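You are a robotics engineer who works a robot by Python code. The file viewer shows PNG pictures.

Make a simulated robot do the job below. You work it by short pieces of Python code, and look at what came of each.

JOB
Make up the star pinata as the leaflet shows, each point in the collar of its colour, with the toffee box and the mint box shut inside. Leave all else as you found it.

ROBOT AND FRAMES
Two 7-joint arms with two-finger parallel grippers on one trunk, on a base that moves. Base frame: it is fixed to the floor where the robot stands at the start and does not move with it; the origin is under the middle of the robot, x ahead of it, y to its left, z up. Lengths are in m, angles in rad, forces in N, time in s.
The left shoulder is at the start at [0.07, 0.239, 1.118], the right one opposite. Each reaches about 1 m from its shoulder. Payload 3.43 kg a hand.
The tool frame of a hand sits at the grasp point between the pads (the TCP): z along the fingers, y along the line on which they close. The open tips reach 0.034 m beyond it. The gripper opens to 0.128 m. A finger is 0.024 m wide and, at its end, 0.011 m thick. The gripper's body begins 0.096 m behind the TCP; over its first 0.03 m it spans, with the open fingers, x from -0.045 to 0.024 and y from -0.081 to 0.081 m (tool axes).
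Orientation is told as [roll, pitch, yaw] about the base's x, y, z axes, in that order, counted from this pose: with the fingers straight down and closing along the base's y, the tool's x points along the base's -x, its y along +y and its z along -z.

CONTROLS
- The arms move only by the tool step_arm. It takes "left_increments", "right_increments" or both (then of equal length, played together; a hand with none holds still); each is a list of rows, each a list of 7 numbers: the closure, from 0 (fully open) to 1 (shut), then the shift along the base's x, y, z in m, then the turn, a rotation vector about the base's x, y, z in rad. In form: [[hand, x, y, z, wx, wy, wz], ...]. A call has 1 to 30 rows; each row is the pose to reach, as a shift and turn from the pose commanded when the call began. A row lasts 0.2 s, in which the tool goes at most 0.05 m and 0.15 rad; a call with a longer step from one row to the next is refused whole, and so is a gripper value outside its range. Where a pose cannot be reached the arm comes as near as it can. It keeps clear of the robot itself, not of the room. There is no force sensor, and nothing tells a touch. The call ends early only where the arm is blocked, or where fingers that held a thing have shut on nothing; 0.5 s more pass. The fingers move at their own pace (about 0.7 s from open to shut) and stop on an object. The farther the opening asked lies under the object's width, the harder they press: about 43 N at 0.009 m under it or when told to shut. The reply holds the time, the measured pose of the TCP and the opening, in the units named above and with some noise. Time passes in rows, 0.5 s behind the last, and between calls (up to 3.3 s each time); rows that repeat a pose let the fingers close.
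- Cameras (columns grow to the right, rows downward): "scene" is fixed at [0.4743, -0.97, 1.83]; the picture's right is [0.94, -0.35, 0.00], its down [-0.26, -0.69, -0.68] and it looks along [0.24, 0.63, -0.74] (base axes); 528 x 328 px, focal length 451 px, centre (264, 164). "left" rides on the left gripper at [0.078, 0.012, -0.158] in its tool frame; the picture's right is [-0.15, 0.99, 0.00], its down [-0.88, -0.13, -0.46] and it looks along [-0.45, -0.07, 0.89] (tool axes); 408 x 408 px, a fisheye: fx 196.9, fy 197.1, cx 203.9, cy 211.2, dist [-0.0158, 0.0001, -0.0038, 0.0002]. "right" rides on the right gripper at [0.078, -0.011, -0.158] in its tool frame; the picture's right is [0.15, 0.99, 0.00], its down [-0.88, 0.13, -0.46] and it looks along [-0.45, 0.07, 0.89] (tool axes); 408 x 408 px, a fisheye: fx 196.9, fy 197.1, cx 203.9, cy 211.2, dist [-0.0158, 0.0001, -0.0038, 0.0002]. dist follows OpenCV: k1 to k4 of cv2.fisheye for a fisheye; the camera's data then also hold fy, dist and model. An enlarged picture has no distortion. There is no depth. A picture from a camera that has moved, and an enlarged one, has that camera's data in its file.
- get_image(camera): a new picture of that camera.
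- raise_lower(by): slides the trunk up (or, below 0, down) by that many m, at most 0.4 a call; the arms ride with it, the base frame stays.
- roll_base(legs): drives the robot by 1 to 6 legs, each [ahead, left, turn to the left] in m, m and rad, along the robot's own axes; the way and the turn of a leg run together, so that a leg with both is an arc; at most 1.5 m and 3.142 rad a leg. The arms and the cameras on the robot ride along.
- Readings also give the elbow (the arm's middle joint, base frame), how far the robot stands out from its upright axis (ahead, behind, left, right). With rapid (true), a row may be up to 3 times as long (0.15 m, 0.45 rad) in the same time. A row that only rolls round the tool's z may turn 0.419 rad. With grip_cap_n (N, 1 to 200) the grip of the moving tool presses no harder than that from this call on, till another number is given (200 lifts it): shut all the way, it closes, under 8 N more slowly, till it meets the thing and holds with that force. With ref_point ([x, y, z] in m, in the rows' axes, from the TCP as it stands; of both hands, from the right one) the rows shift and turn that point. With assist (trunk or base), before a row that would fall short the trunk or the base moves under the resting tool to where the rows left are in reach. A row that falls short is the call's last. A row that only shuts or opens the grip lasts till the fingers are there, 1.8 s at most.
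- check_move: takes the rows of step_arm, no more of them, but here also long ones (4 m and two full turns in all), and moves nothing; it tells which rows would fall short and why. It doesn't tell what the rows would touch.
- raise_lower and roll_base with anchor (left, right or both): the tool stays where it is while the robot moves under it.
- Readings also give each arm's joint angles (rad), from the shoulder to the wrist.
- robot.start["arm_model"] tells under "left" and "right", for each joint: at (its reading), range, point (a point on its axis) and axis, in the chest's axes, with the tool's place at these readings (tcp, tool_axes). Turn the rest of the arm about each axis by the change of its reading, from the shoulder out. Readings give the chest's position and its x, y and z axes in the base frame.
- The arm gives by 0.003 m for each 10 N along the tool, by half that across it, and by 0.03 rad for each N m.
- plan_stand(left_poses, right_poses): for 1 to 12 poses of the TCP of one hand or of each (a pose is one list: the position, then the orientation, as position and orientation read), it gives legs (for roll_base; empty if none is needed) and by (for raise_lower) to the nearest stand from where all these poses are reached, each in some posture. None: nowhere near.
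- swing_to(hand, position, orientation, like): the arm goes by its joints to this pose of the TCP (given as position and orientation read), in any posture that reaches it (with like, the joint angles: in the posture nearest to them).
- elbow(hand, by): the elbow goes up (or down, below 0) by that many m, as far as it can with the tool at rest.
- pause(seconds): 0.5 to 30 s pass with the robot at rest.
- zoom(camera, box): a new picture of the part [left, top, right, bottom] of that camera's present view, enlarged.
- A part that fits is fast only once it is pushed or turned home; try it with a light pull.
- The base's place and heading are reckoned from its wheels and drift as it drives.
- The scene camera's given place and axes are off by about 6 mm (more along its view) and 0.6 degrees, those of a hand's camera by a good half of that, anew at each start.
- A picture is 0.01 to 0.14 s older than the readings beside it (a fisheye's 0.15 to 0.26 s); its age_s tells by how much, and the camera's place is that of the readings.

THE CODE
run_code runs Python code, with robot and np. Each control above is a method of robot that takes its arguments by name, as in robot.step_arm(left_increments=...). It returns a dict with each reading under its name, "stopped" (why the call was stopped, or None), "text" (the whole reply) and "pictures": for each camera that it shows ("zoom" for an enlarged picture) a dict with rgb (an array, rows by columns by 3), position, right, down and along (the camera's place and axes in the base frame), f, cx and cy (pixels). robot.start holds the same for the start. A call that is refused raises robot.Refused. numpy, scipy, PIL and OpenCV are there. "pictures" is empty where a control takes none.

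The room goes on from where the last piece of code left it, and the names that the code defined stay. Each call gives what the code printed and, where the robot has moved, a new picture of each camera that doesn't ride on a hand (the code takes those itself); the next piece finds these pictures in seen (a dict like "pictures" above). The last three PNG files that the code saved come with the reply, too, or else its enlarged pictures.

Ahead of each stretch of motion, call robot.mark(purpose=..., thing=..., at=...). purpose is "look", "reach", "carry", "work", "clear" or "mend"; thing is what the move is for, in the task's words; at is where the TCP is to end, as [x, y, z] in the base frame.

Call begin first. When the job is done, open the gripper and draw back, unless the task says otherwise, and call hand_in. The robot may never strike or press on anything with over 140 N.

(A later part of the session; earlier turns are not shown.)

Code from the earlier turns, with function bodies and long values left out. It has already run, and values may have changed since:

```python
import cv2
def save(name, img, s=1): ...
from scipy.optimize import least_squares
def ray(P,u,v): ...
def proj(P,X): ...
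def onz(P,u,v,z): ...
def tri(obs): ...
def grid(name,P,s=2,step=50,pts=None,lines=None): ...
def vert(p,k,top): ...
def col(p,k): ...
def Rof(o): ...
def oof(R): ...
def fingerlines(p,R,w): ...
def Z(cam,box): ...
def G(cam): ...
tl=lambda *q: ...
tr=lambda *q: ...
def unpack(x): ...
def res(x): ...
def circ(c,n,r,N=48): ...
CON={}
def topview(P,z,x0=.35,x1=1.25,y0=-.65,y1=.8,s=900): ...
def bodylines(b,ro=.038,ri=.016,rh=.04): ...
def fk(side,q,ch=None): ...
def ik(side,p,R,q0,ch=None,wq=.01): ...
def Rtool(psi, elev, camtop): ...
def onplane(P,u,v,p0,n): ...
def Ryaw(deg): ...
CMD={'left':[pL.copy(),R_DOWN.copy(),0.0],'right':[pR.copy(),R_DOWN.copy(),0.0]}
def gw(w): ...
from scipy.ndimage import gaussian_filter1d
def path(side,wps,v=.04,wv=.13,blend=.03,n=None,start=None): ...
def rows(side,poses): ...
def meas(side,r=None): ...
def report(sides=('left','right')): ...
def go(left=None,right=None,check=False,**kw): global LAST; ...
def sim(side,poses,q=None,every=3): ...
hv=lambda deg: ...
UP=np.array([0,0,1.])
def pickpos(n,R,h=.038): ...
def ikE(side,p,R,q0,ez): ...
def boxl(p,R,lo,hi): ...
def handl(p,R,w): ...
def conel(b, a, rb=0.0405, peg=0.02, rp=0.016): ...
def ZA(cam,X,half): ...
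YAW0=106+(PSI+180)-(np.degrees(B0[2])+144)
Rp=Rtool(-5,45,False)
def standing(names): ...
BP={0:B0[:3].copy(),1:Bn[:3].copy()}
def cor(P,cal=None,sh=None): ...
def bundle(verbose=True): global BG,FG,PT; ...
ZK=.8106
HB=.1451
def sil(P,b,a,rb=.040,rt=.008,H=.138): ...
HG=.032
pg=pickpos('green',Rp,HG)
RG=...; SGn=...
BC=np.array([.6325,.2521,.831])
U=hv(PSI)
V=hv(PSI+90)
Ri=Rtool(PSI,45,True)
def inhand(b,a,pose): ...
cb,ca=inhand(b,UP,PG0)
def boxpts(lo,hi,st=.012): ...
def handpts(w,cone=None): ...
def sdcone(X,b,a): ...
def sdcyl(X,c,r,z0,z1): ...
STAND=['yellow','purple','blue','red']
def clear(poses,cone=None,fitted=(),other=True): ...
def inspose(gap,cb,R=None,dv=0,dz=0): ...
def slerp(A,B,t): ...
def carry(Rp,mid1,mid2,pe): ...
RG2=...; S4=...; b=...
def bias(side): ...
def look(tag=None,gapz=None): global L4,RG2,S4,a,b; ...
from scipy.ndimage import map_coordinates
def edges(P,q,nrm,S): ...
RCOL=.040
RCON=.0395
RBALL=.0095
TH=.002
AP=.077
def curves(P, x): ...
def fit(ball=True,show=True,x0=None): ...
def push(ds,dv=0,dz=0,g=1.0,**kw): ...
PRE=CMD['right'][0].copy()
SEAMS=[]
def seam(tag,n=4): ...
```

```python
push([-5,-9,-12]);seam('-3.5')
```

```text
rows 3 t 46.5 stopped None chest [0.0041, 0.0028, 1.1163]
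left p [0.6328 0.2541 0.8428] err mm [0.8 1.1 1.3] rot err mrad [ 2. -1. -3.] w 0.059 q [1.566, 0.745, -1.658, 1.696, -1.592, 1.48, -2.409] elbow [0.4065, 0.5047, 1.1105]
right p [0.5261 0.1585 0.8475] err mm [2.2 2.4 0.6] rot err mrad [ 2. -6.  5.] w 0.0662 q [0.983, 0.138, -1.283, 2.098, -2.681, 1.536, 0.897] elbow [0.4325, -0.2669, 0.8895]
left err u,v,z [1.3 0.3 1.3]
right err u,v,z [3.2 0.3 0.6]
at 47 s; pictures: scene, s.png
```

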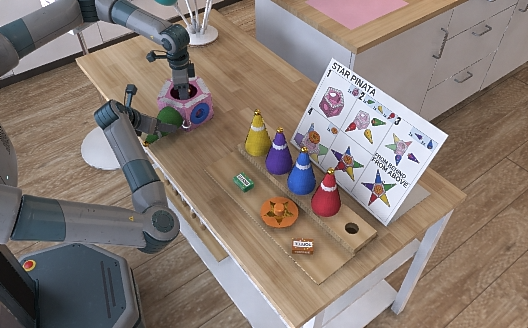

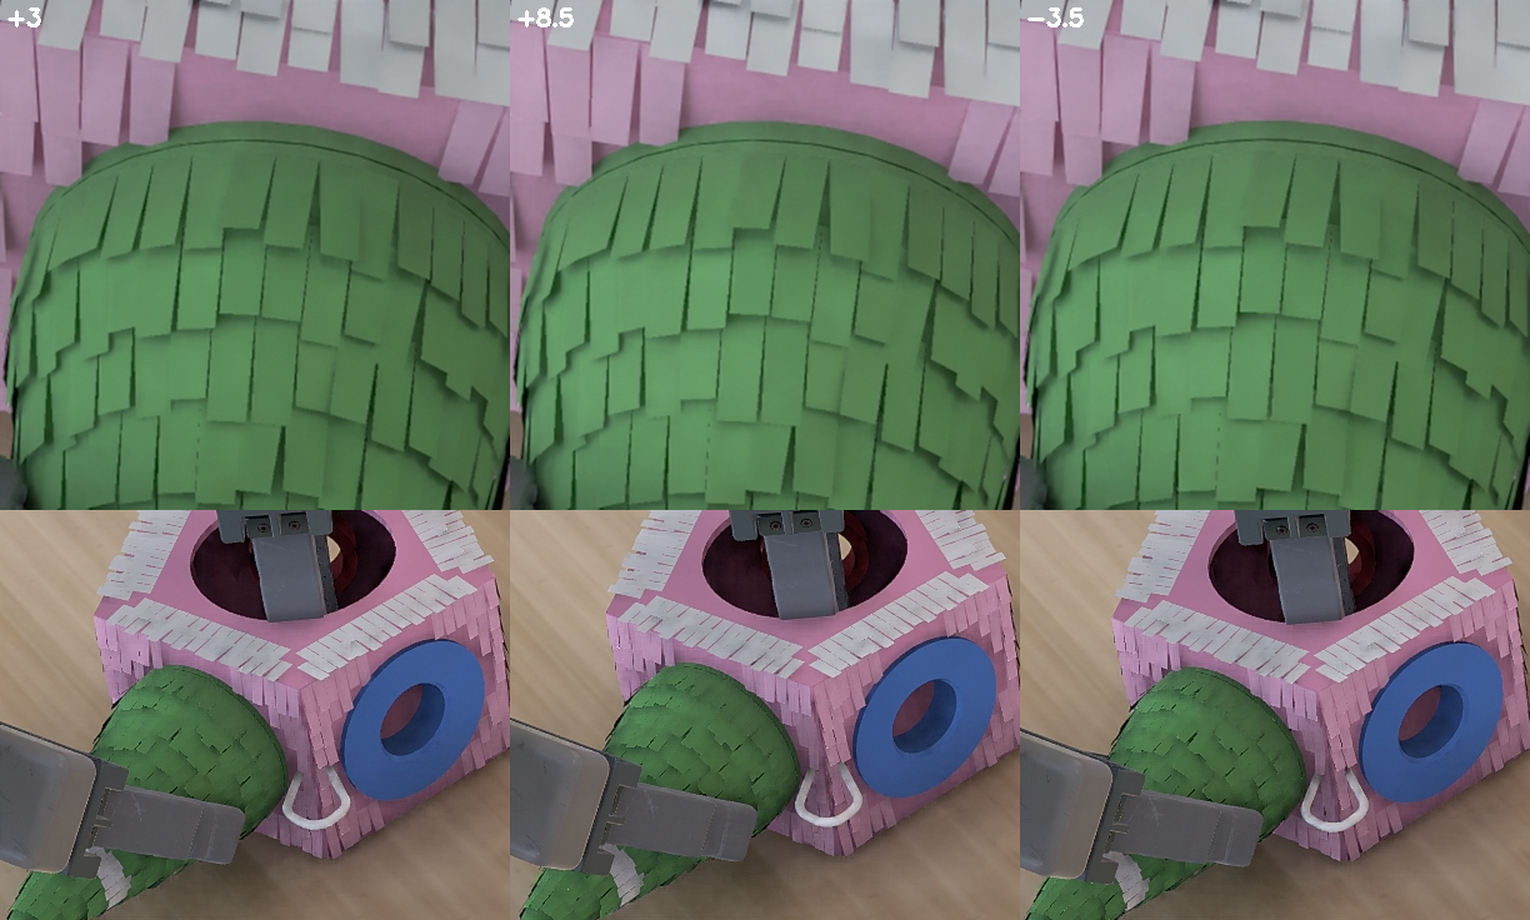

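```python
def release(name):
    p0,R0_,_=CMD['right'];pe=p0-U*.035+UP*.09
    first=[[p0,R0_,gw(.095)]]
    pr=first+path('right',[(pe,None,None)],start=first[0],v=.04)
    robot.mark(purpose='clear',thing=name+' point',at=[float(v) for v in pe]);return go(right=pr)
def turn(k):
    p=np.array([.632,.253,.8415])
    robot.mark(purpose='work',thing='pinata body',at=[float(v) for v in p])
    pl=path('left',[(p,Ryaw(YAW0+72*k),None)],wv=.2)
    for i in range(len(pl)-1): pl[i][0]=pl[i][0]+UP*.003
    return go(left=pl)
def plan_pick(name,psi,mid):
    global Rp,pg
    Rp=Rtool(psi,45,False);pg=pickpos(name,Rp,HG)
    pr=path('right',[(mid,slerp(Ri,Rp,.55),None),(pg-Rp[:,2]*.085-hv(psi)*.02,Rp,None),(pg,None,None)],v=.04,wv=.135,blend=.03)
    return pr+[pr[-1],[pr[-1][0],pr[-1][1],1.0]]
r=release('green')
if not r['stopped']: r=turn(1)
pr=plan_pick('yellow',5,[.58,-.01,.98]);clear(pr[:-1],fitted=[294]);go(right=pr,check=True);sim('right',pr)
Bn=np.r_[BP[1],BG];Bn[2]+=np.radians(72)
S5=ZA('scene',BC+[.03,-.05,0],70);grid('a.png',cor(S5),lines=[circ(BC-U*AP,U,.04)]+sil(S5,BC+hv(294)*AP,hv(294)))
```

```text
rows 6 t 48.5 stopped None chest [0.0043, 0.0005, 1.1184]
left p [0.6326 0.2538 0.8428] err mm [0.6 0.8 1.3] rot err mrad [ 2. -1. -1.] w 0.059 q [1.564, 0.747, -1.658, 1.696, -1.593, 1.478, -2.409] elbow [0.4071, 0.504, 1.1142]
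right p [0.4987 0.1336 0.936 ] err mm [ 0.8  0.9 -0.9] rot err mrad [-2. -1. -3.] w 0.0952 q [1.155, 0.134, -1.213, 2.25, -2.484, 1.71, 1.025] elbow [0.465, -0.2676, 0.9545]
rows 9 t 50.8 stopped None chest [0.0044, 0.0015, 1.1153]
left p [0.6325 0.254  0.8428] err mm [0.5 1.  1.3] rot err mrad [ 2.  1. -3.] w 0.059 q [1.562, 0.745, -1.651, 1.695, -1.592, 1.487, -1.154] elbow [0.4066, 0.5065, 1.1124]
right p [0.4981 0.1329 0.9374] err mm [0.2 0.2 0.5] rot err mrad [-4. -0. -3.] w 0.0952 q [1.161, 0.133, -1.21, 2.25, -2.477, 1.716, 1.026] elbow [0.4685, -0.2656, 0.9552]
{'yellow': (0.009, 24), 'purple': (0.002, 25), 'blue': (0.097, 25), 'red': (0.193, 25), 'table': (0.061, 24), 'lid': (0.136, 23), 'body': (0.086, 0), 'boxes': (0.072, 22), 'lhand': (0.036, 0), 'leaflet': (0.121, 25), 'fit294': (0.04, 22)}
27 every row is in reach
0 [0.5   0.128 0.938] [ 1.17  0.16 -1.21  2.25 -2.45  1.7   0.98] 0.0 elb [ 0.47 -0.27  0.96]
3 [0.52  0.094 0.949] [ 1.29  0.25 -1.23  2.22 -2.28  1.64  0.65] 0.0 elb [ 0.48 -0.31  1.01]
6 [0.542 0.056 0.96 ] [ 1.41  0.33 -1.28  2.18 -2.14  1.61  0.25] 0.0 elb [ 0.48 -0.34  1.06]
9 [0.564 0.018 0.972] [ 1.51  0.39 -1.34  2.15 -2.06  1.59 -0.14] 0.0 elb [ 0.48 -0.37  1.1 ]
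12 [ 0.59  -0.011  0.976] [ 1.59  0.43 -1.42  2.11 -2.05  1.57 -0.54] 0.0 elb [ 0.47 -0.39  1.13]
15 [ 0.63  -0.016  0.962] [ 1.63  0.41 -1.54  2.03 -2.13  1.51 -0.92] 0.0 elb [ 0.48 -0.38  1.14]
18 [ 0.67  -0.02   0.947] [ 1.67  0.39 -1.67  1.95 -2.22  1.42 -1.28] 0.0 elb [ 0.48 -0.37  1.15]
21 [ 0.719 -0.022  0.923] [ 1.68  0.37 -1.78  1.83 -2.32  1.29 -1.58] 0.0 elb [ 0.48 -0.36  1.15]
24 [ 0.783 -0.017  0.875] [ 1.6   0.3  -1.81  1.58 -2.35  1.13 -1.68] 0.0 elb [ 0.49 -0.33  1.12]
26 [ 0.783 -0.017  0.875] [ 1.6   0.3  -1.81  1.58 -2.35  1.13 -1.68] 0.0 elb [ 0.49 -0.33  1.12]
at 51 s; pictures: scene, a.png
```

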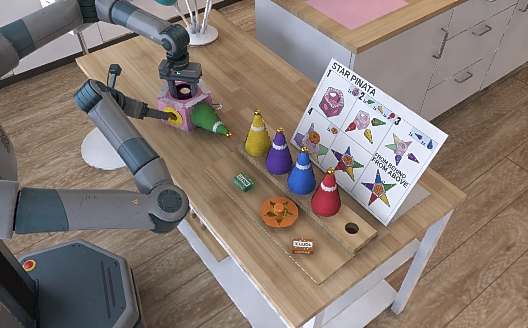

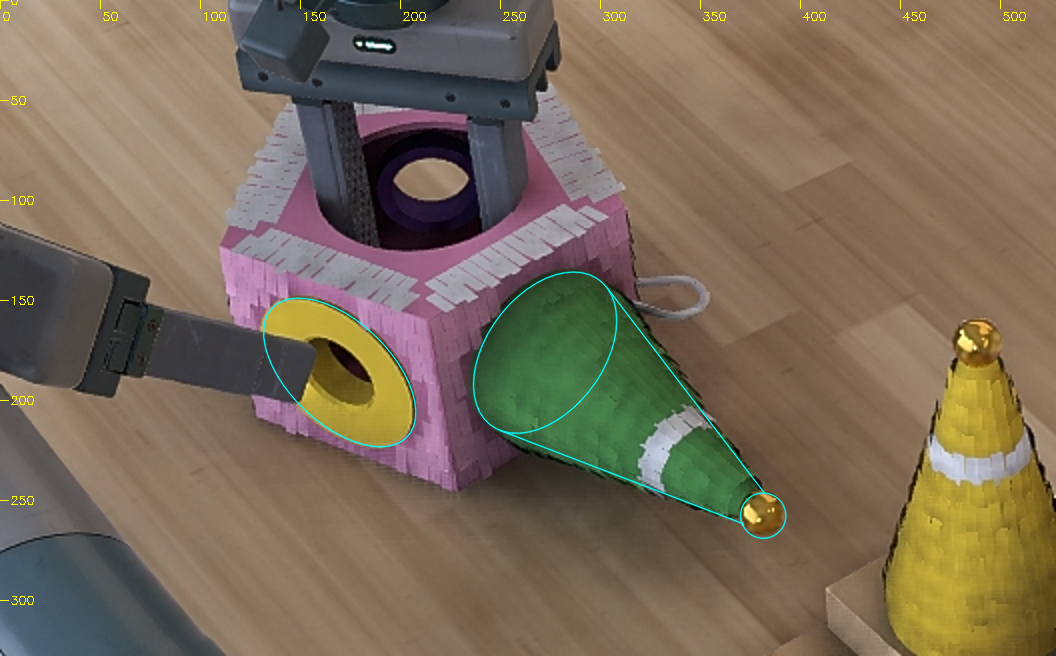

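```python
def plan_pick(name,psi,mid,t=.55):
    global Rp,pg
    Rp=Rtool(psi,45,False);pg=pickpos(name,Rp,HG)
    pr=path('right',[(mid,slerp(Ri,Rp,t),gw(.088)),(pg-Rp[:,2]*.085-hv(psi)*.02,Rp,None),(pg,None,None)],v=.04,wv=.14,blend=.03)
    return pr+[pr[-1],[pr[-1][0],pr[-1][1],1.0]]
def pick(name,pr):
    global b,cb,ca,RG,SGn
    robot.mark(purpose='reach',thing=name+' point',at=[float(v) for v in pg])
    c=go(right=pr,check=True)
    assert 'every row' in c['text']
    r=go(right=pr,grip_cap_n=30)
    b=np.array([*CON[name][:2],ZK]);cb,ca=inhand(b,UP,meas('right'));print(cb,ca)
    RG=ZA('right',b+UP*.06,80);SGn=ZA('scene',b+UP*.05,48)
    grid('a.png',cor(RG),s=2,lines=sil(RG,b,UP));grid('b.png',cor(SGn),s=2,lines=sil(SGn,b,UP))
    STAND.remove(name)
pr=plan_pick('yellow',8,[.58,-.01,.98]);clear(pr[:-1],fitted=[294])
pick('yellow',pr)
p0=CMD['right'][0];pe=inspose(.028,cb,dv=.0025)
def carry(mid1,mid2,pe,t1=.12,t2=.6):
    p0=CMD['right'][0]
    first=[[p0+UP*h,Rp,1.0] for h in (.006,.018)]
    rest=path('right',[(p0+UP*.07,None,None),(mid1,slerp(Rp,Ri,t1),None),(mid2,slerp(Rp,Ri,t2),None),(pe-U*.02+UP*.03,Ri,None),(pe,None,None)],v=.043,wv=.14,blend=.03,start=first[-1])
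    return first+rest
pr=carry([.71,-.03,.97],[.56,0,.95],pe);clear(pr,(cb,ca),fitted=[294]);go(right=pr,check=True)
```

```text
{'yellow': (0.006, 23), 'purple': (0.005, 24), 'blue': (0.1, 24), 'red': (0.196, 24), 'table': (0.061, 23), 'lid': (0.139, 22), 'body': (0.086, 0), 'boxes': (0.074, 21), 'lhand': (0.036, 0), 'leaflet': (0.118, 24), 'fit294': (0.038, 21)}
26 every row is in reach
rows 26 t 57.6 stopped None chest [0.0053, 0.001, 1.1196]
left p [0.6326 0.2539 0.8427] err mm [0.6 0.9 1.2] rot err mrad [3. 1. 2.] w 0.059 q [1.557, 0.745, -1.655, 1.695, -1.597, 1.48, -1.148] elbow [0.4089, 0.5077, 1.1129]
right p [ 0.782  -0.0159  0.8759] err mm [-1.1  1.5  0.8] rot err mrad [2. 4. 4.] w 0.0651 q [1.592, 0.326, -1.806, 1.602, -2.358, 1.098, -1.721] elbow [0.4863, -0.3459, 1.1226]
[ 0.0343 -0.0018  0.0579] [-0.7047  0.0021 -0.7095]
{'purple': (0.014, 0), 'blue': (0.109, 0), 'red': (0.205, 0), 'table': (0.008, 25), 'lid': (0.148, 0), 'body': (0.003, 25), 'boxes': (0.064, 0), 'lhand': (0.021, 21), 'leaflet': (0.071, 0), 'fit294': (0.046, 25)}
26 every row is in reach
at 58 s; pictures: scene, a.png, b.png
```

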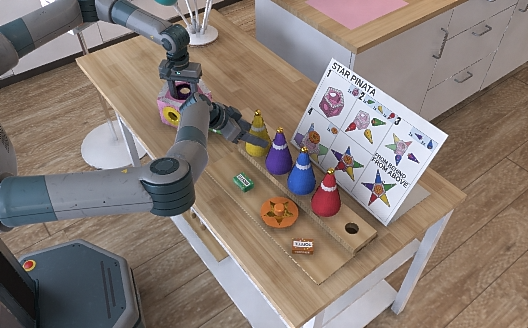

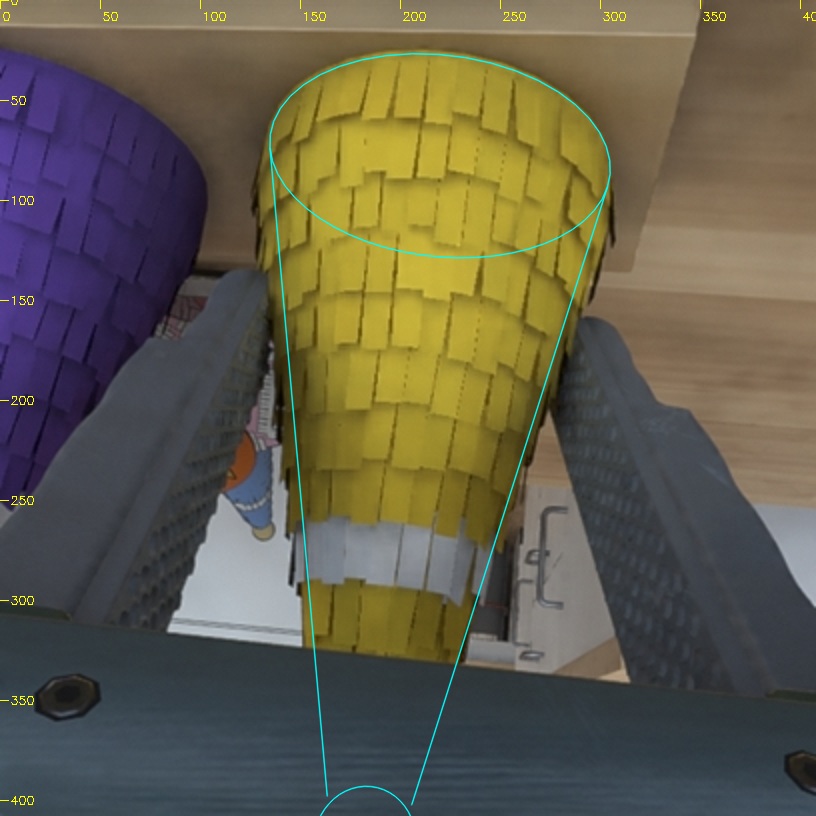

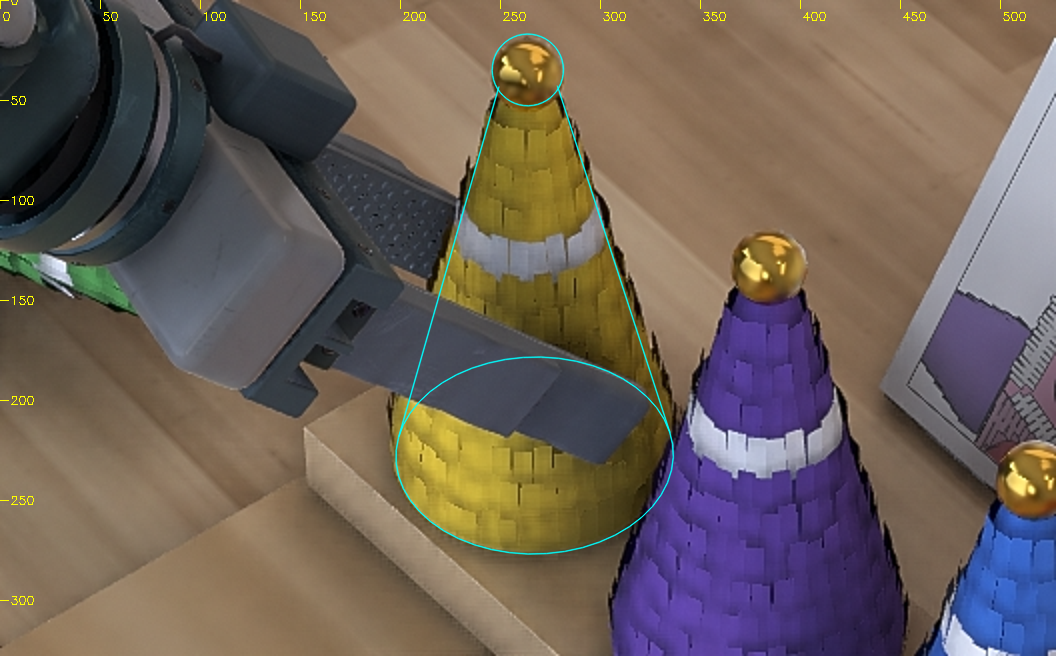

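```python
PRE0=PRE.copy();pe=PRE0-U*.003
pr=carry([.71,-.04,.97],[.55,-.01,.945],pe);clear(pr,(cb,ca),fitted=[294])
robot.mark(purpose='carry',thing='yellow point',at=[float(v) for v in pe])
c=go(right=pr,check=True);assert 'every row' in c['text']
r=go(right=pr);look();xf=fit()
```

```text
{'purple': (0.014, 0), 'blue': (0.109, 0), 'red': (0.205, 0), 'table': (0.007, 25), 'lid': (0.148, 0), 'body': (0.004, 25), 'boxes': (0.064, 0), 'lhand': (0.024, 22), 'leaflet': (0.071, 0), 'fit294': (0.047, 0)}
26 every row is in reach
rows 26 t 64.1 stopped None chest [0.0041, 0.0013, 1.1168]
left p [0.6326 0.2538 0.8427] err mm [0.6 0.8 1.2] rot err mrad [ 2. -0.  4.] w 0.059 q [1.56, 0.745, -1.653, 1.695, -1.593, 1.484, -1.147] elbow [0.4033, 0.5061, 1.1109]
right p [0.504  0.1384 0.8479] err mm [-0.2  0.   1. ] rot err mrad [-2. -5.  3.] w 0.0651 q [1.011, 0.18, -1.333, 2.187, -2.674, 1.562, 0.974] elbow [0.4319, -0.2854, 0.8983]
cone base rel collar (u,v,z) mm [-29.3   3.4   0.4] axis v,z -0.0047 0.0008
left err u,v,z [1.  0.2 1.2]
right err u,v,z [-0.1  0.2  1. ]
cone [-29.6   1.9   1.6] axis [-0.009  0.008] collar [-0.3  0.2 -0.6] cam [-0.4 -2.   1.5] rms 0.32
REL base u,v,z [-29.2   1.7   2.3]  peg tip v,z [1.9 2.1]
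at 64 s; pictures: scene, b.png, c.png, a.png
```

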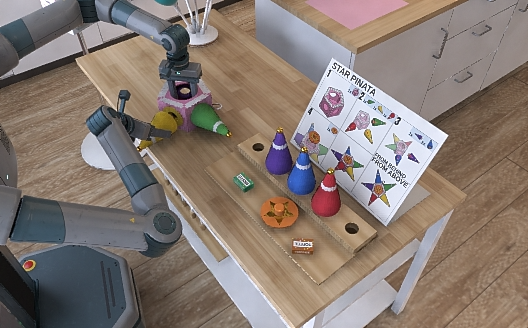

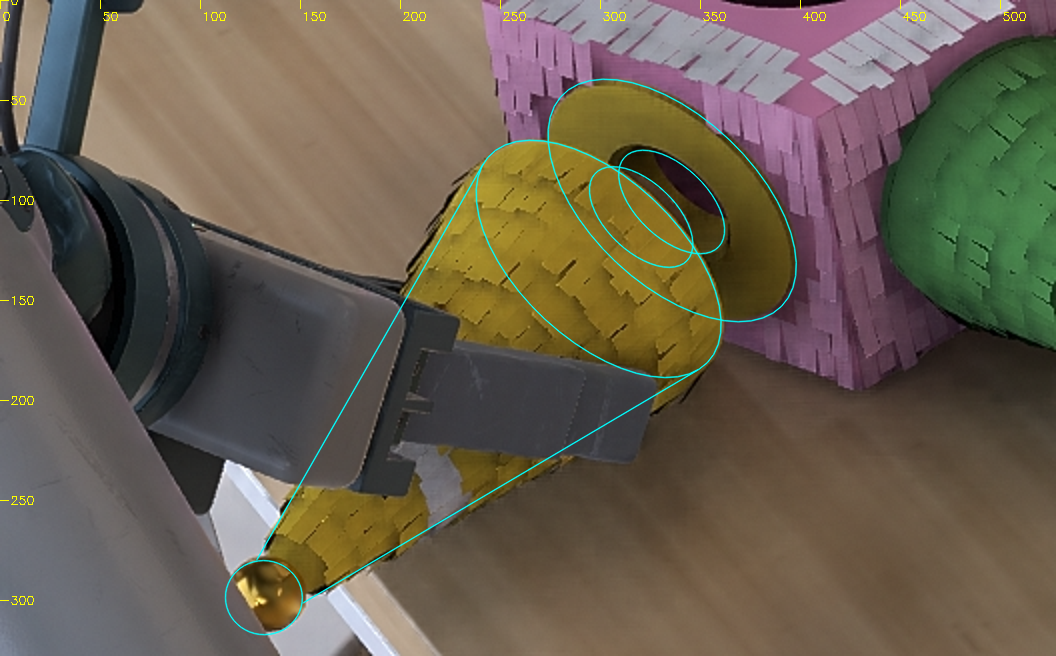

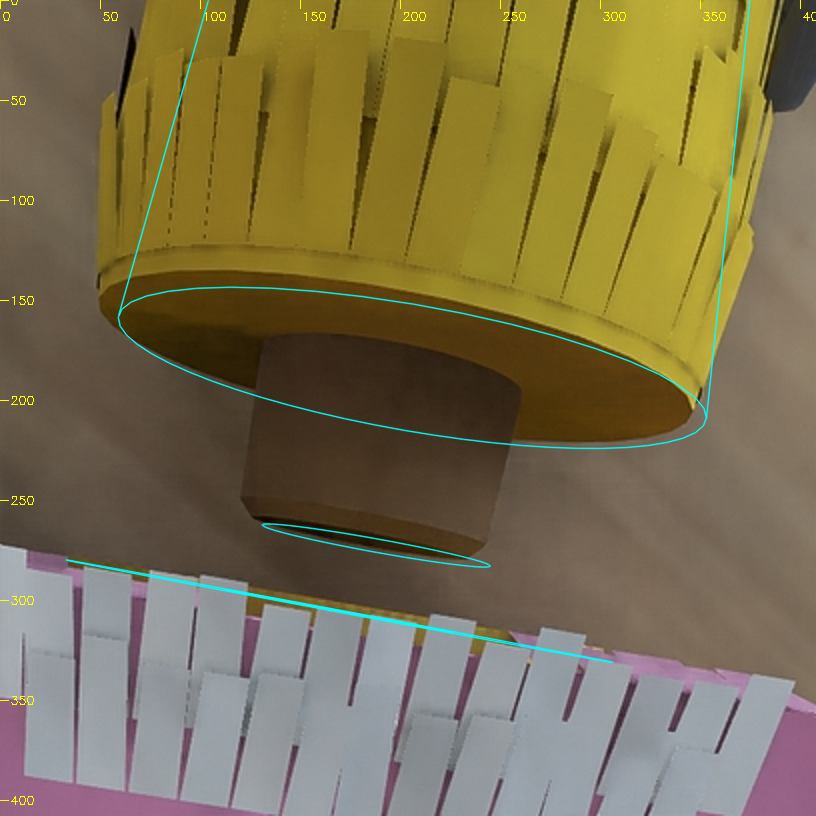

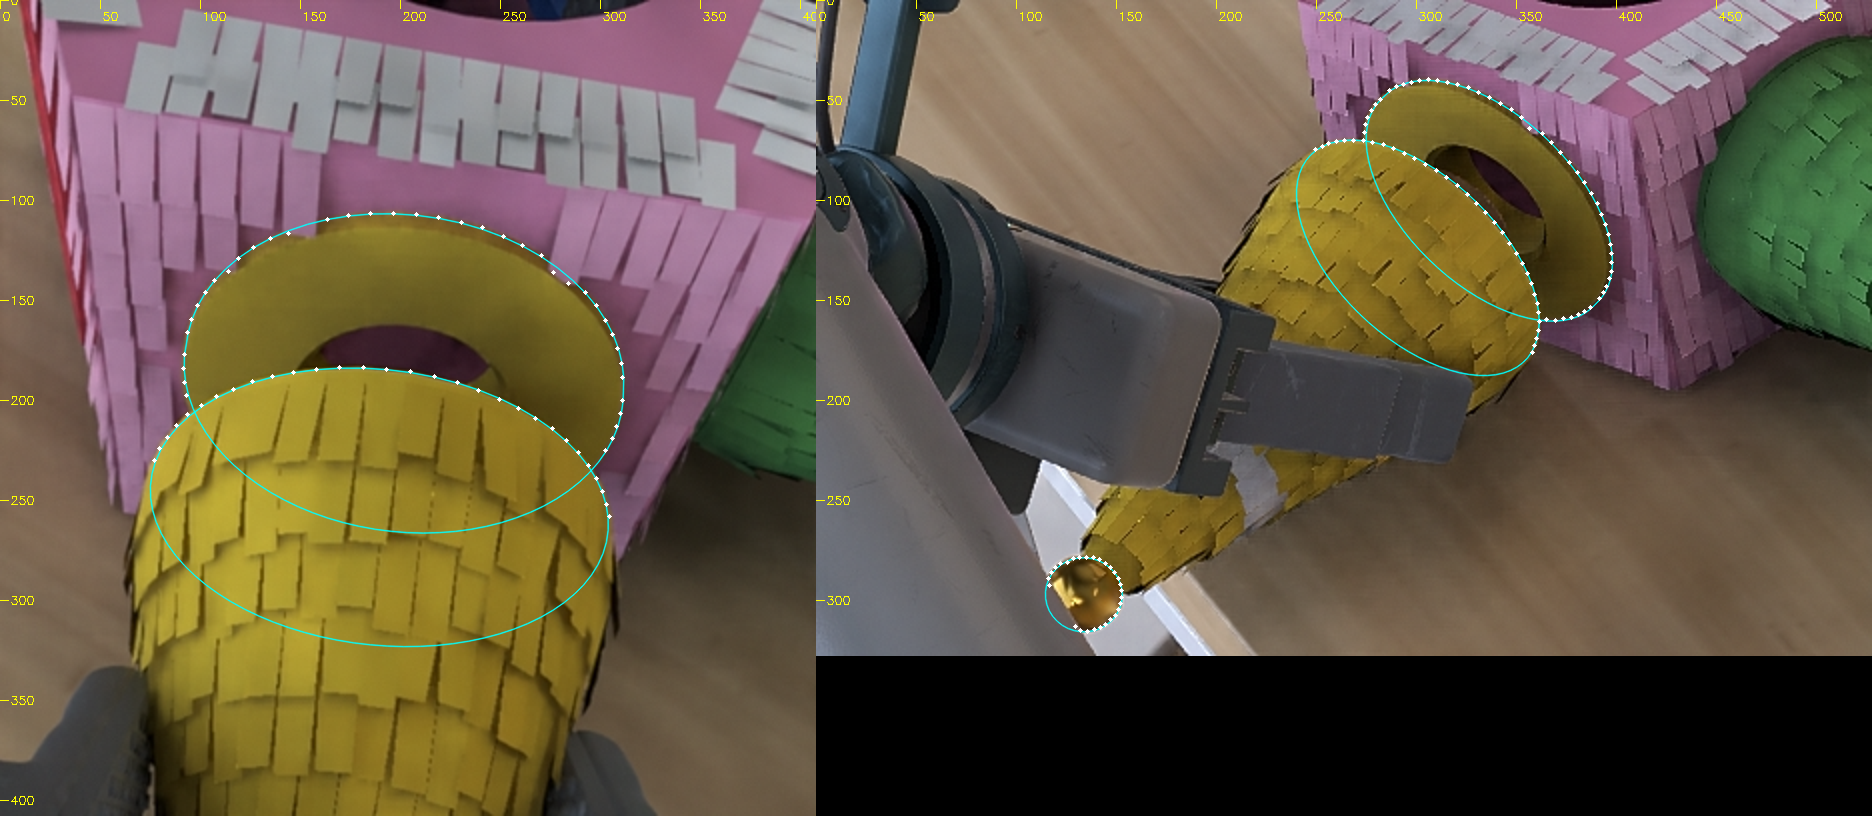

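```python
def insert(name,xf,over=7.5):
    rel=(xf[:3]-xf[5:8])*1000;gap=-rel[0]
    assert abs(rel[1])<5 and abs(rel[2])<5
    robot.mark(purpose='work',thing=name+' point',at=[float(v) for v in CMD['right'][0]+(U*gap-V*rel[1]-UP*rel[2])/1000])
    push([gap-26,gap-22,gap-16,gap-9,gap-3,gap+2.5,gap+over],dv=-rel[1],dz=-rel[2]);seam(name+' press',2)
insert('yellow',xf)
```

```text
rows 7 t 66.1 stopped None chest [0.0036, 0.0009, 1.1168]
left p [0.6345 0.2559 0.8435] err mm [2.5 2.9 2. ] rot err mrad [-6.  4. -0.] w 0.059 q [1.559, 0.747, -1.649, 1.679, -1.587, 1.482, -1.166] elbow [0.4055, 0.5067, 1.1093]
right p [0.5286 0.1595 0.8468] err mm [-4.1 -2.2  2.1] rot err mrad [-7. -0. 10.] w 0.065 q [1.028, 0.143, -1.323, 2.08, -2.653, 1.508, 0.93] elbow [0.4396, -0.2689, 0.9048]
left err u,v,z [3.8 0.5 2. ]
right err u,v,z [-4.5  1.1  2.1]
at 66 s; pictures: scene, s.png
```

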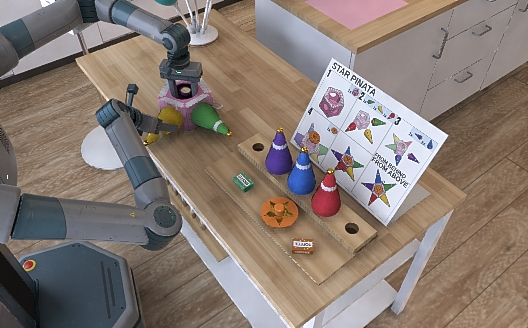

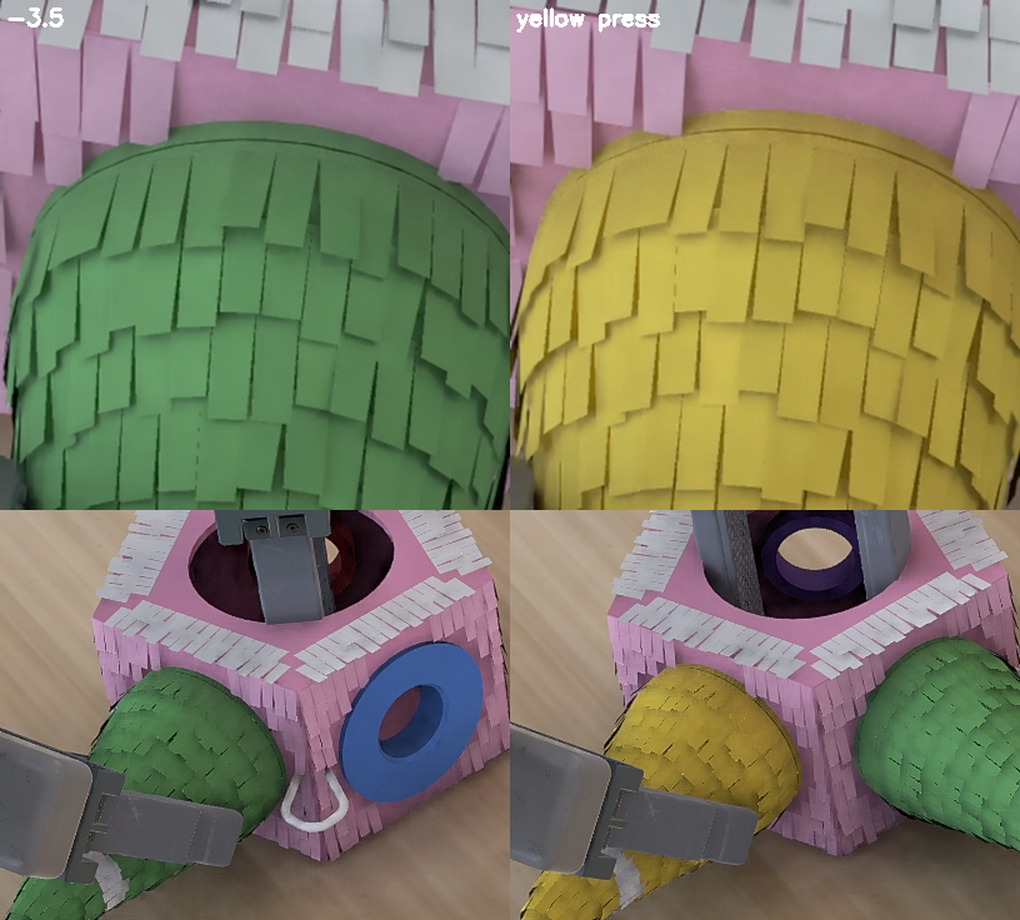

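```python
push([-5,-8.5,-11]);seam('yellow pull',2)
```

```text
rows 3 t 69.2 stopped None chest [0.0045, 0.0017, 1.1185]
left p [0.6328 0.2536 0.8429] err mm [0.8 0.6 1.4] rot err mrad [-6.  4. -0.] w 0.059 q [1.559, 0.747, -1.649, 1.691, -1.587, 1.482, -1.154] elbow [0.4085, 0.5069, 1.1101]
right p [0.5256 0.1581 0.8461] err mm [1.1 3.8 1.4] rot err mrad [ 3. -9.  7.] w 0.065 q [1.019, 0.154, -1.325, 2.1, -2.67, 1.506, 0.937] elbow [0.4374, -0.2729, 0.9016]
left err u,v,z [ 1.  -0.1  1.4]
right err u,v,z [3.4 2.1 1.4]
at 69 s; pictures: scene, s.png
```

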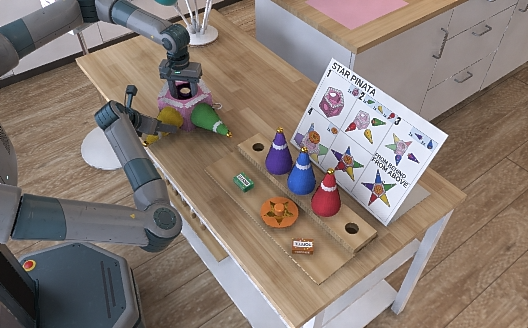

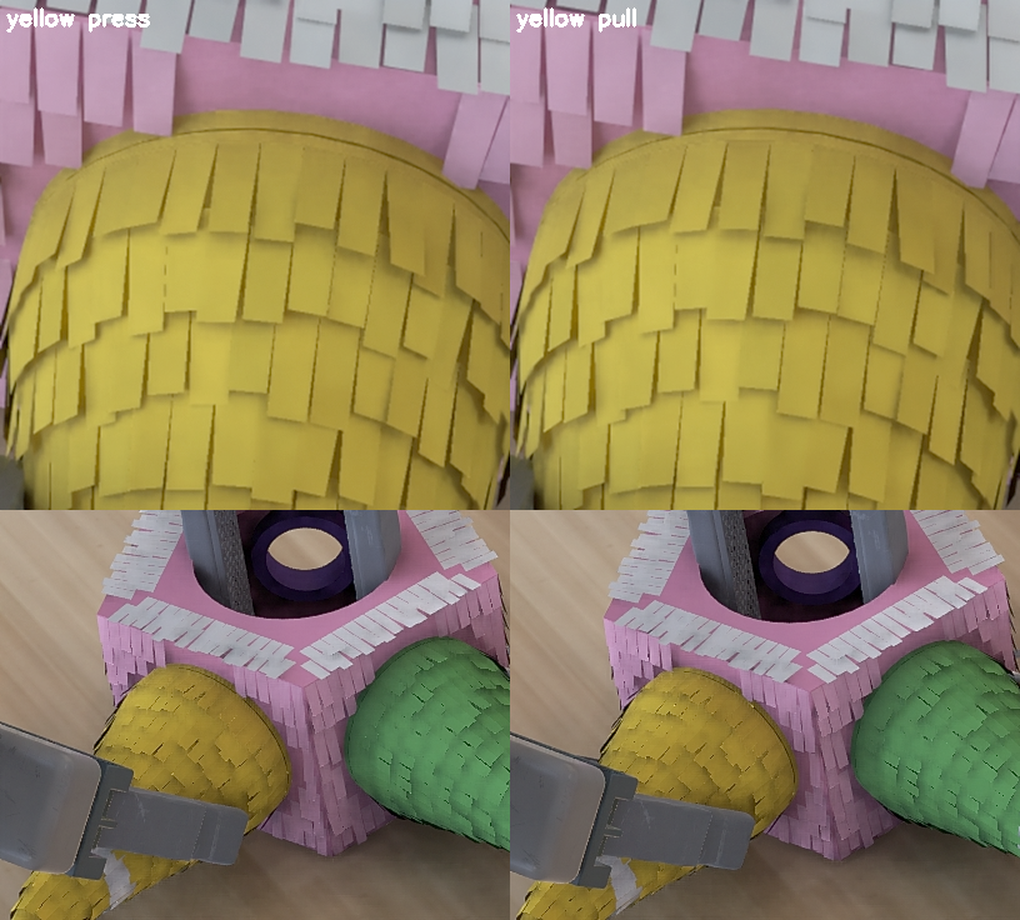

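```python
r=release('yellow')
if not r['stopped']: r=turn(2)
pr=plan_pick('red',0,[.62,-.17,.98]);clear(pr[:-1],fitted=[294,6]);go(right=pr,check=True)
S5=ZA('scene',BC+[.05,-.05,0],70);grid('a.png',cor(S5),lines=[circ(BC-U*AP,U,.04)]+sum([sil(S5,BC+hv(z)*AP,hv(z)) for z in (294,6)],[]))
```

```text
rows 6 t 71.3 stopped None chest [0.0046, 0.0015, 1.1186]
left p [0.6327 0.2533 0.8428] err mm [0.7 0.3 1.3] rot err mrad [-4.  3.  3.] w 0.059 q [1.559, 0.745, -1.651, 1.691, -1.588, 1.482, -1.152] elbow [0.4085, 0.5069, 1.1101]
right p [0.4987 0.1316 0.9357] err mm [0.2 0.7 1. ] rot err mrad [-3.  2. -0.] w 0.0952 q [1.141, 0.134, -1.204, 2.253, -2.489, 1.719, 1.012] elbow [0.4642, -0.2677, 0.9516]
rows 9 t 73.7 stopped None chest [0.0041, 0.001, 1.1169]
left p [0.6354 0.2545 0.8425] err mm [3.4 1.5 1. ] rot err mrad [-4. -1. -5.] w 0.059 q [1.553, 0.749, -1.641, 1.691, -1.595, 1.485, 0.098] elbow [0.406, 0.5052, 1.1091]
right p [0.4986 0.1316 0.9357] err mm [0.1 0.7 1. ] rot err mrad [-4.  1. -2.] w 0.0952 q [1.145, 0.134, -1.201, 2.253, -2.485, 1.723, 1.014] elbow [0.466, -0.2673, 0.948]
{'purple': (0.087, 17), 'blue': (0.004, 21), 'red': (0.006, 23), 'table': (0.061, 23), 'lid': (0.058, 21), 'body': (0.087, 0), 'boxes': (0.078, 21), 'lhand': (0.04, 0), 'leaflet': (0.085, 23), 'fit294': (0.11, 0), 'fit6': (0.203, 0)}
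26 every row is in reach
at 74 s; pictures: scene, a.png
```

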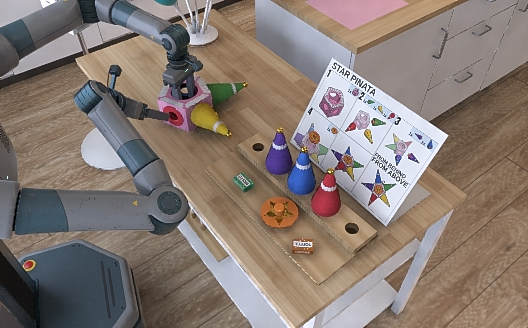

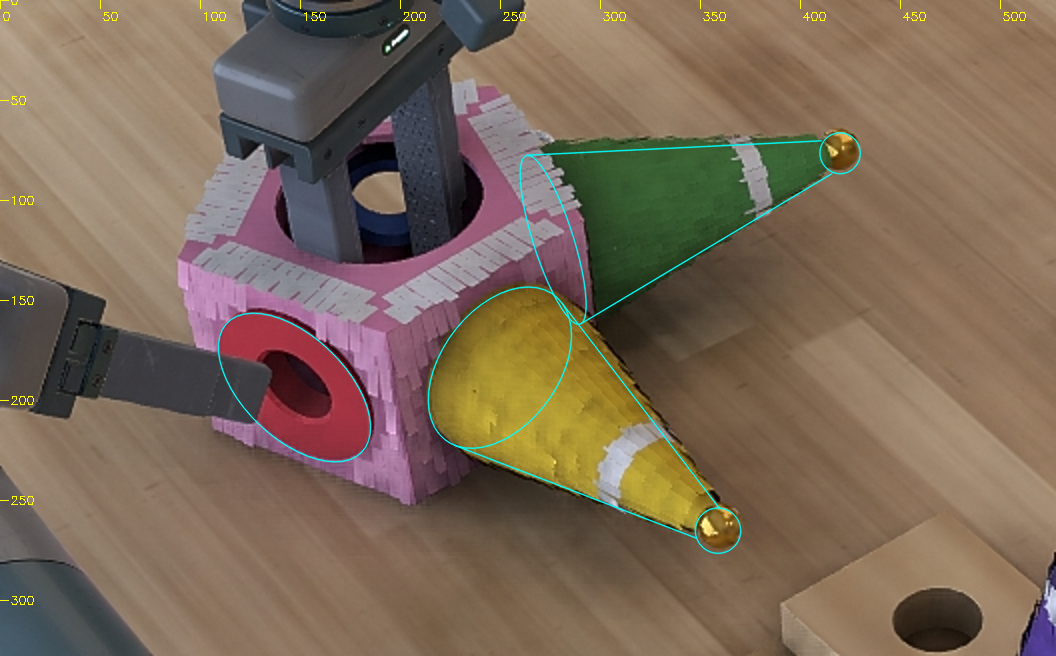

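```python
def prof(pr,name,cone=None):
    return np.array([sdcone(p+handpts(.066 if g>.99 else (1-g)*.128,cone)@R.T,np.array([*CON[name][:2],ZK]),UP).min() for p,R,g in pr]).round(3)
for psi in (-10,0,8,14):
    pr=plan_pick('red',psi,[.62,-.22,.98]);print(psi,prof(pr,'blue')[-9:],prof(pr,'red')[-9:]);sim('right',pr[-1:],q=np.array([1.5,.66,-1.6,1.2,-2,.8,-2.4]))
```

```text
-10 [ 0.051  0.033  0.018  0.006  0.     0.002 -0.002 -0.002 -0.002] [ 0.104  0.085  0.066  0.042  0.02   0.009  0.006  0.006 -0.004]
0 [ 0.882 -0.295  0.875] [ 1.49  0.6  -1.63  1.29 -2.3   1.   -2.02] 0.0001 elb [ 0.44 -0.45  1.08]
0 [0.058 0.043 0.031 0.016 0.004 0.004 0.005 0.005 0.014] [ 0.105  0.085  0.065  0.042  0.02   0.009  0.006  0.006 -0.004]
0 [ 0.882 -0.297  0.875] [ 1.49  0.65 -1.63  1.29 -2.2   0.86 -2.24] 0.0001 elb [ 0.43 -0.47  1.09]
8 [0.066 0.053 0.042 0.027 0.01  0.004 0.005 0.005 0.015] [ 0.103  0.082  0.065  0.043  0.02   0.009  0.006  0.006 -0.004]
0 [ 0.882 -0.299  0.875] [ 1.49  0.68 -1.63  1.27 -2.06  0.76 -2.47] 0.0 elb [ 0.42 -0.48  1.09]
14 [0.069 0.058 0.049 0.033 0.014 0.005 0.004 0.004 0.014] [ 0.095  0.077  0.062  0.042  0.02   0.009  0.006  0.006 -0.004]
0 [ 0.883 -0.301  0.875] [ 1.48  0.7  -1.62  1.24 -1.93  0.71 -2.67] 0.0001 elb [ 0.42 -0.49  1.08]
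at 74 s; pictures: none, as the robot has not moved
```

```python
pr=plan_pick('red',8,[.62,-.21,.98]);pick('red',pr)
pe=PRE0-U*.003-V*.001-UP*.001
pr=carry([.77,-.305,.975],[.57,-.11,.95],pe);clear(pr,(cb,ca),fitted=[294]);print(prof(pr,'blue',(cb,ca)));go(right=pr,check=True)
```

```text
26 every row is in reach
rows 26 t 80.6 stopped None chest [0.0046, -0.0001, 1.1211]
left p [0.6331 0.2535 0.8428] err mm [1.1 0.5 1.3] rot err mrad [-6. -2.  4.] w 0.059 q [1.546, 0.75, -1.642, 1.693, -1.602, 1.477, 0.105] elbow [0.4058, 0.5065, 1.1105]
right p [ 0.8816 -0.299   0.8729] err mm [-0.7  0.5 -2.2] rot err mrad [-2.  1.  1.] w 0.0661 q [1.403, 0.686, -1.485, 1.292, -2.135, 0.836, -2.496] elbow [0.4198, -0.4833, 1.0652]
[ 0.0325 -0.0005  0.0555] [-0.7061 -0.0014 -0.7081]
{'purple': (0.097, 9), 'blue': (0.017, 0), 'table': (0.006, 25), 'lid': (0.035, 0), 'body': (0.007, 25), 'boxes': (0.069, 0), 'lhand': (0.03, 23), 'leaflet': (0.065, 0), 'fit294': (0.049, 25)}
[0.017 0.018 0.022 0.028 0.027 0.038 0.057 0.061 0.07  0.085 0.104 0.126 0.15  0.175 0.2   0.224 0.243 0.26  0.278 0.298 0.318 0.34  0.364 0.386
 0.388 0.387]
26 every row is in reach
at 81 s; pictures: scene, a.png, b.png
```

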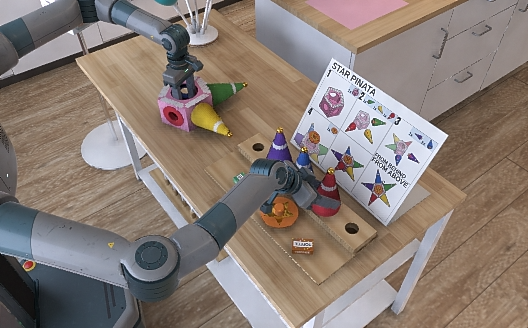

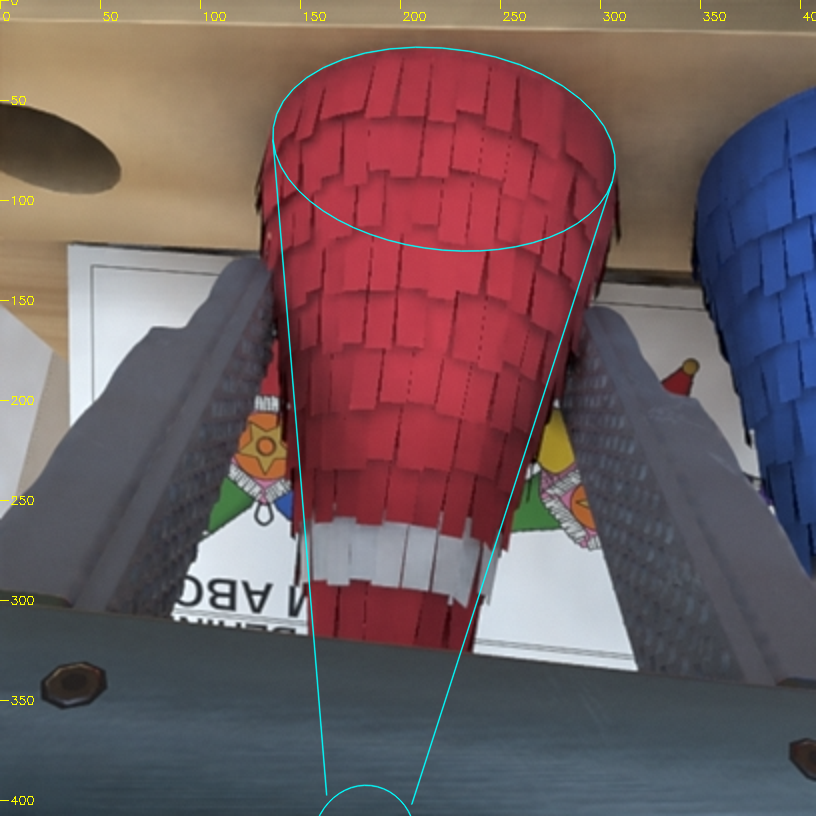

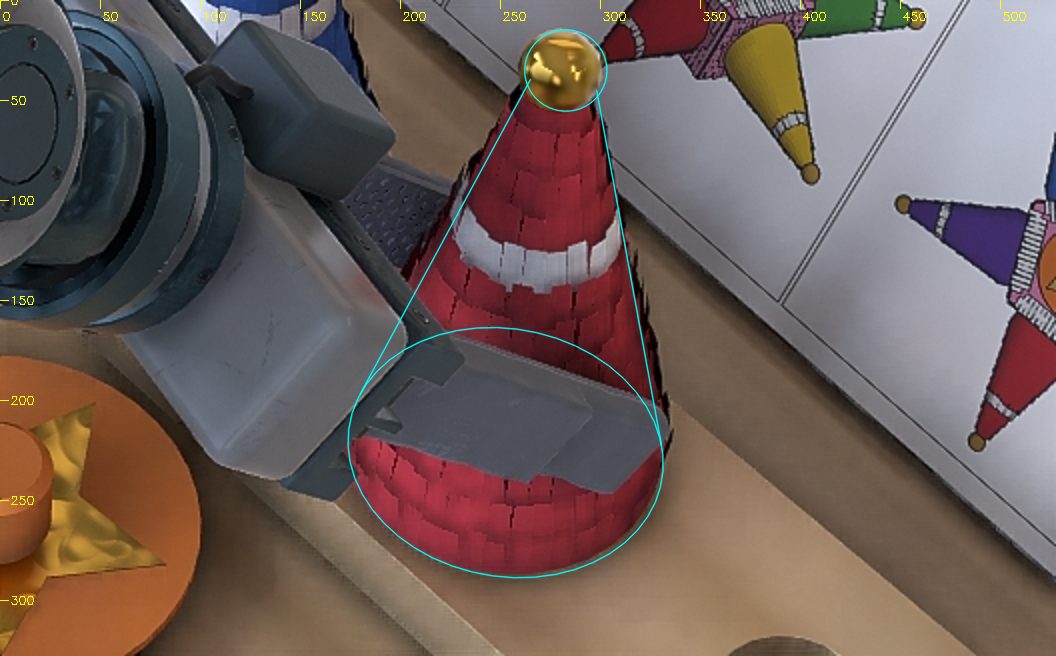

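```python
robot.mark(purpose='carry',thing='red point',at=[float(v) for v in pe])
r=go(right=pr);look();xf=fit()
```

```text
rows 26 t 87.7 stopped None chest [0.0046, 0.0011, 1.1212]
left p [0.6332 0.2535 0.8427] err mm [1.2 0.5 1.2] rot err mrad [-6. -2.  4.] w 0.059 q [1.546, 0.747, -1.642, 1.691, -1.602, 1.477, 0.105] elbow [0.4037, 0.5058, 1.1145]
right p [0.5047 0.1398 0.8447] err mm [-0.2  2.2 -1.2] rot err mrad [-2.  3.  1.] w 0.0661 q [0.916, 0.159, -1.255, 2.175, -2.712, 1.593, 0.874] elbow [0.4159, -0.2758, 0.8695]
cone base rel collar (u,v,z) mm [-30.9   2.6  -2.8] axis v,z 0.0002 0.0048
left err u,v,z [ 1.2 -0.4  1.2]
right err u,v,z [ 1.3  1.7 -1.2]
cone [-30.    2.2  -1.8] axis [-0.007  0.008] collar [ 0.7 -1.3 -0.1] cam [-1.2 -2.2  0.7] rms 0.32
REL base u,v,z [-30.7   3.4  -1.7]  peg tip v,z [ 3.6 -1.8]
at 88 s; pictures: scene, b.png, c.png, a.png
```

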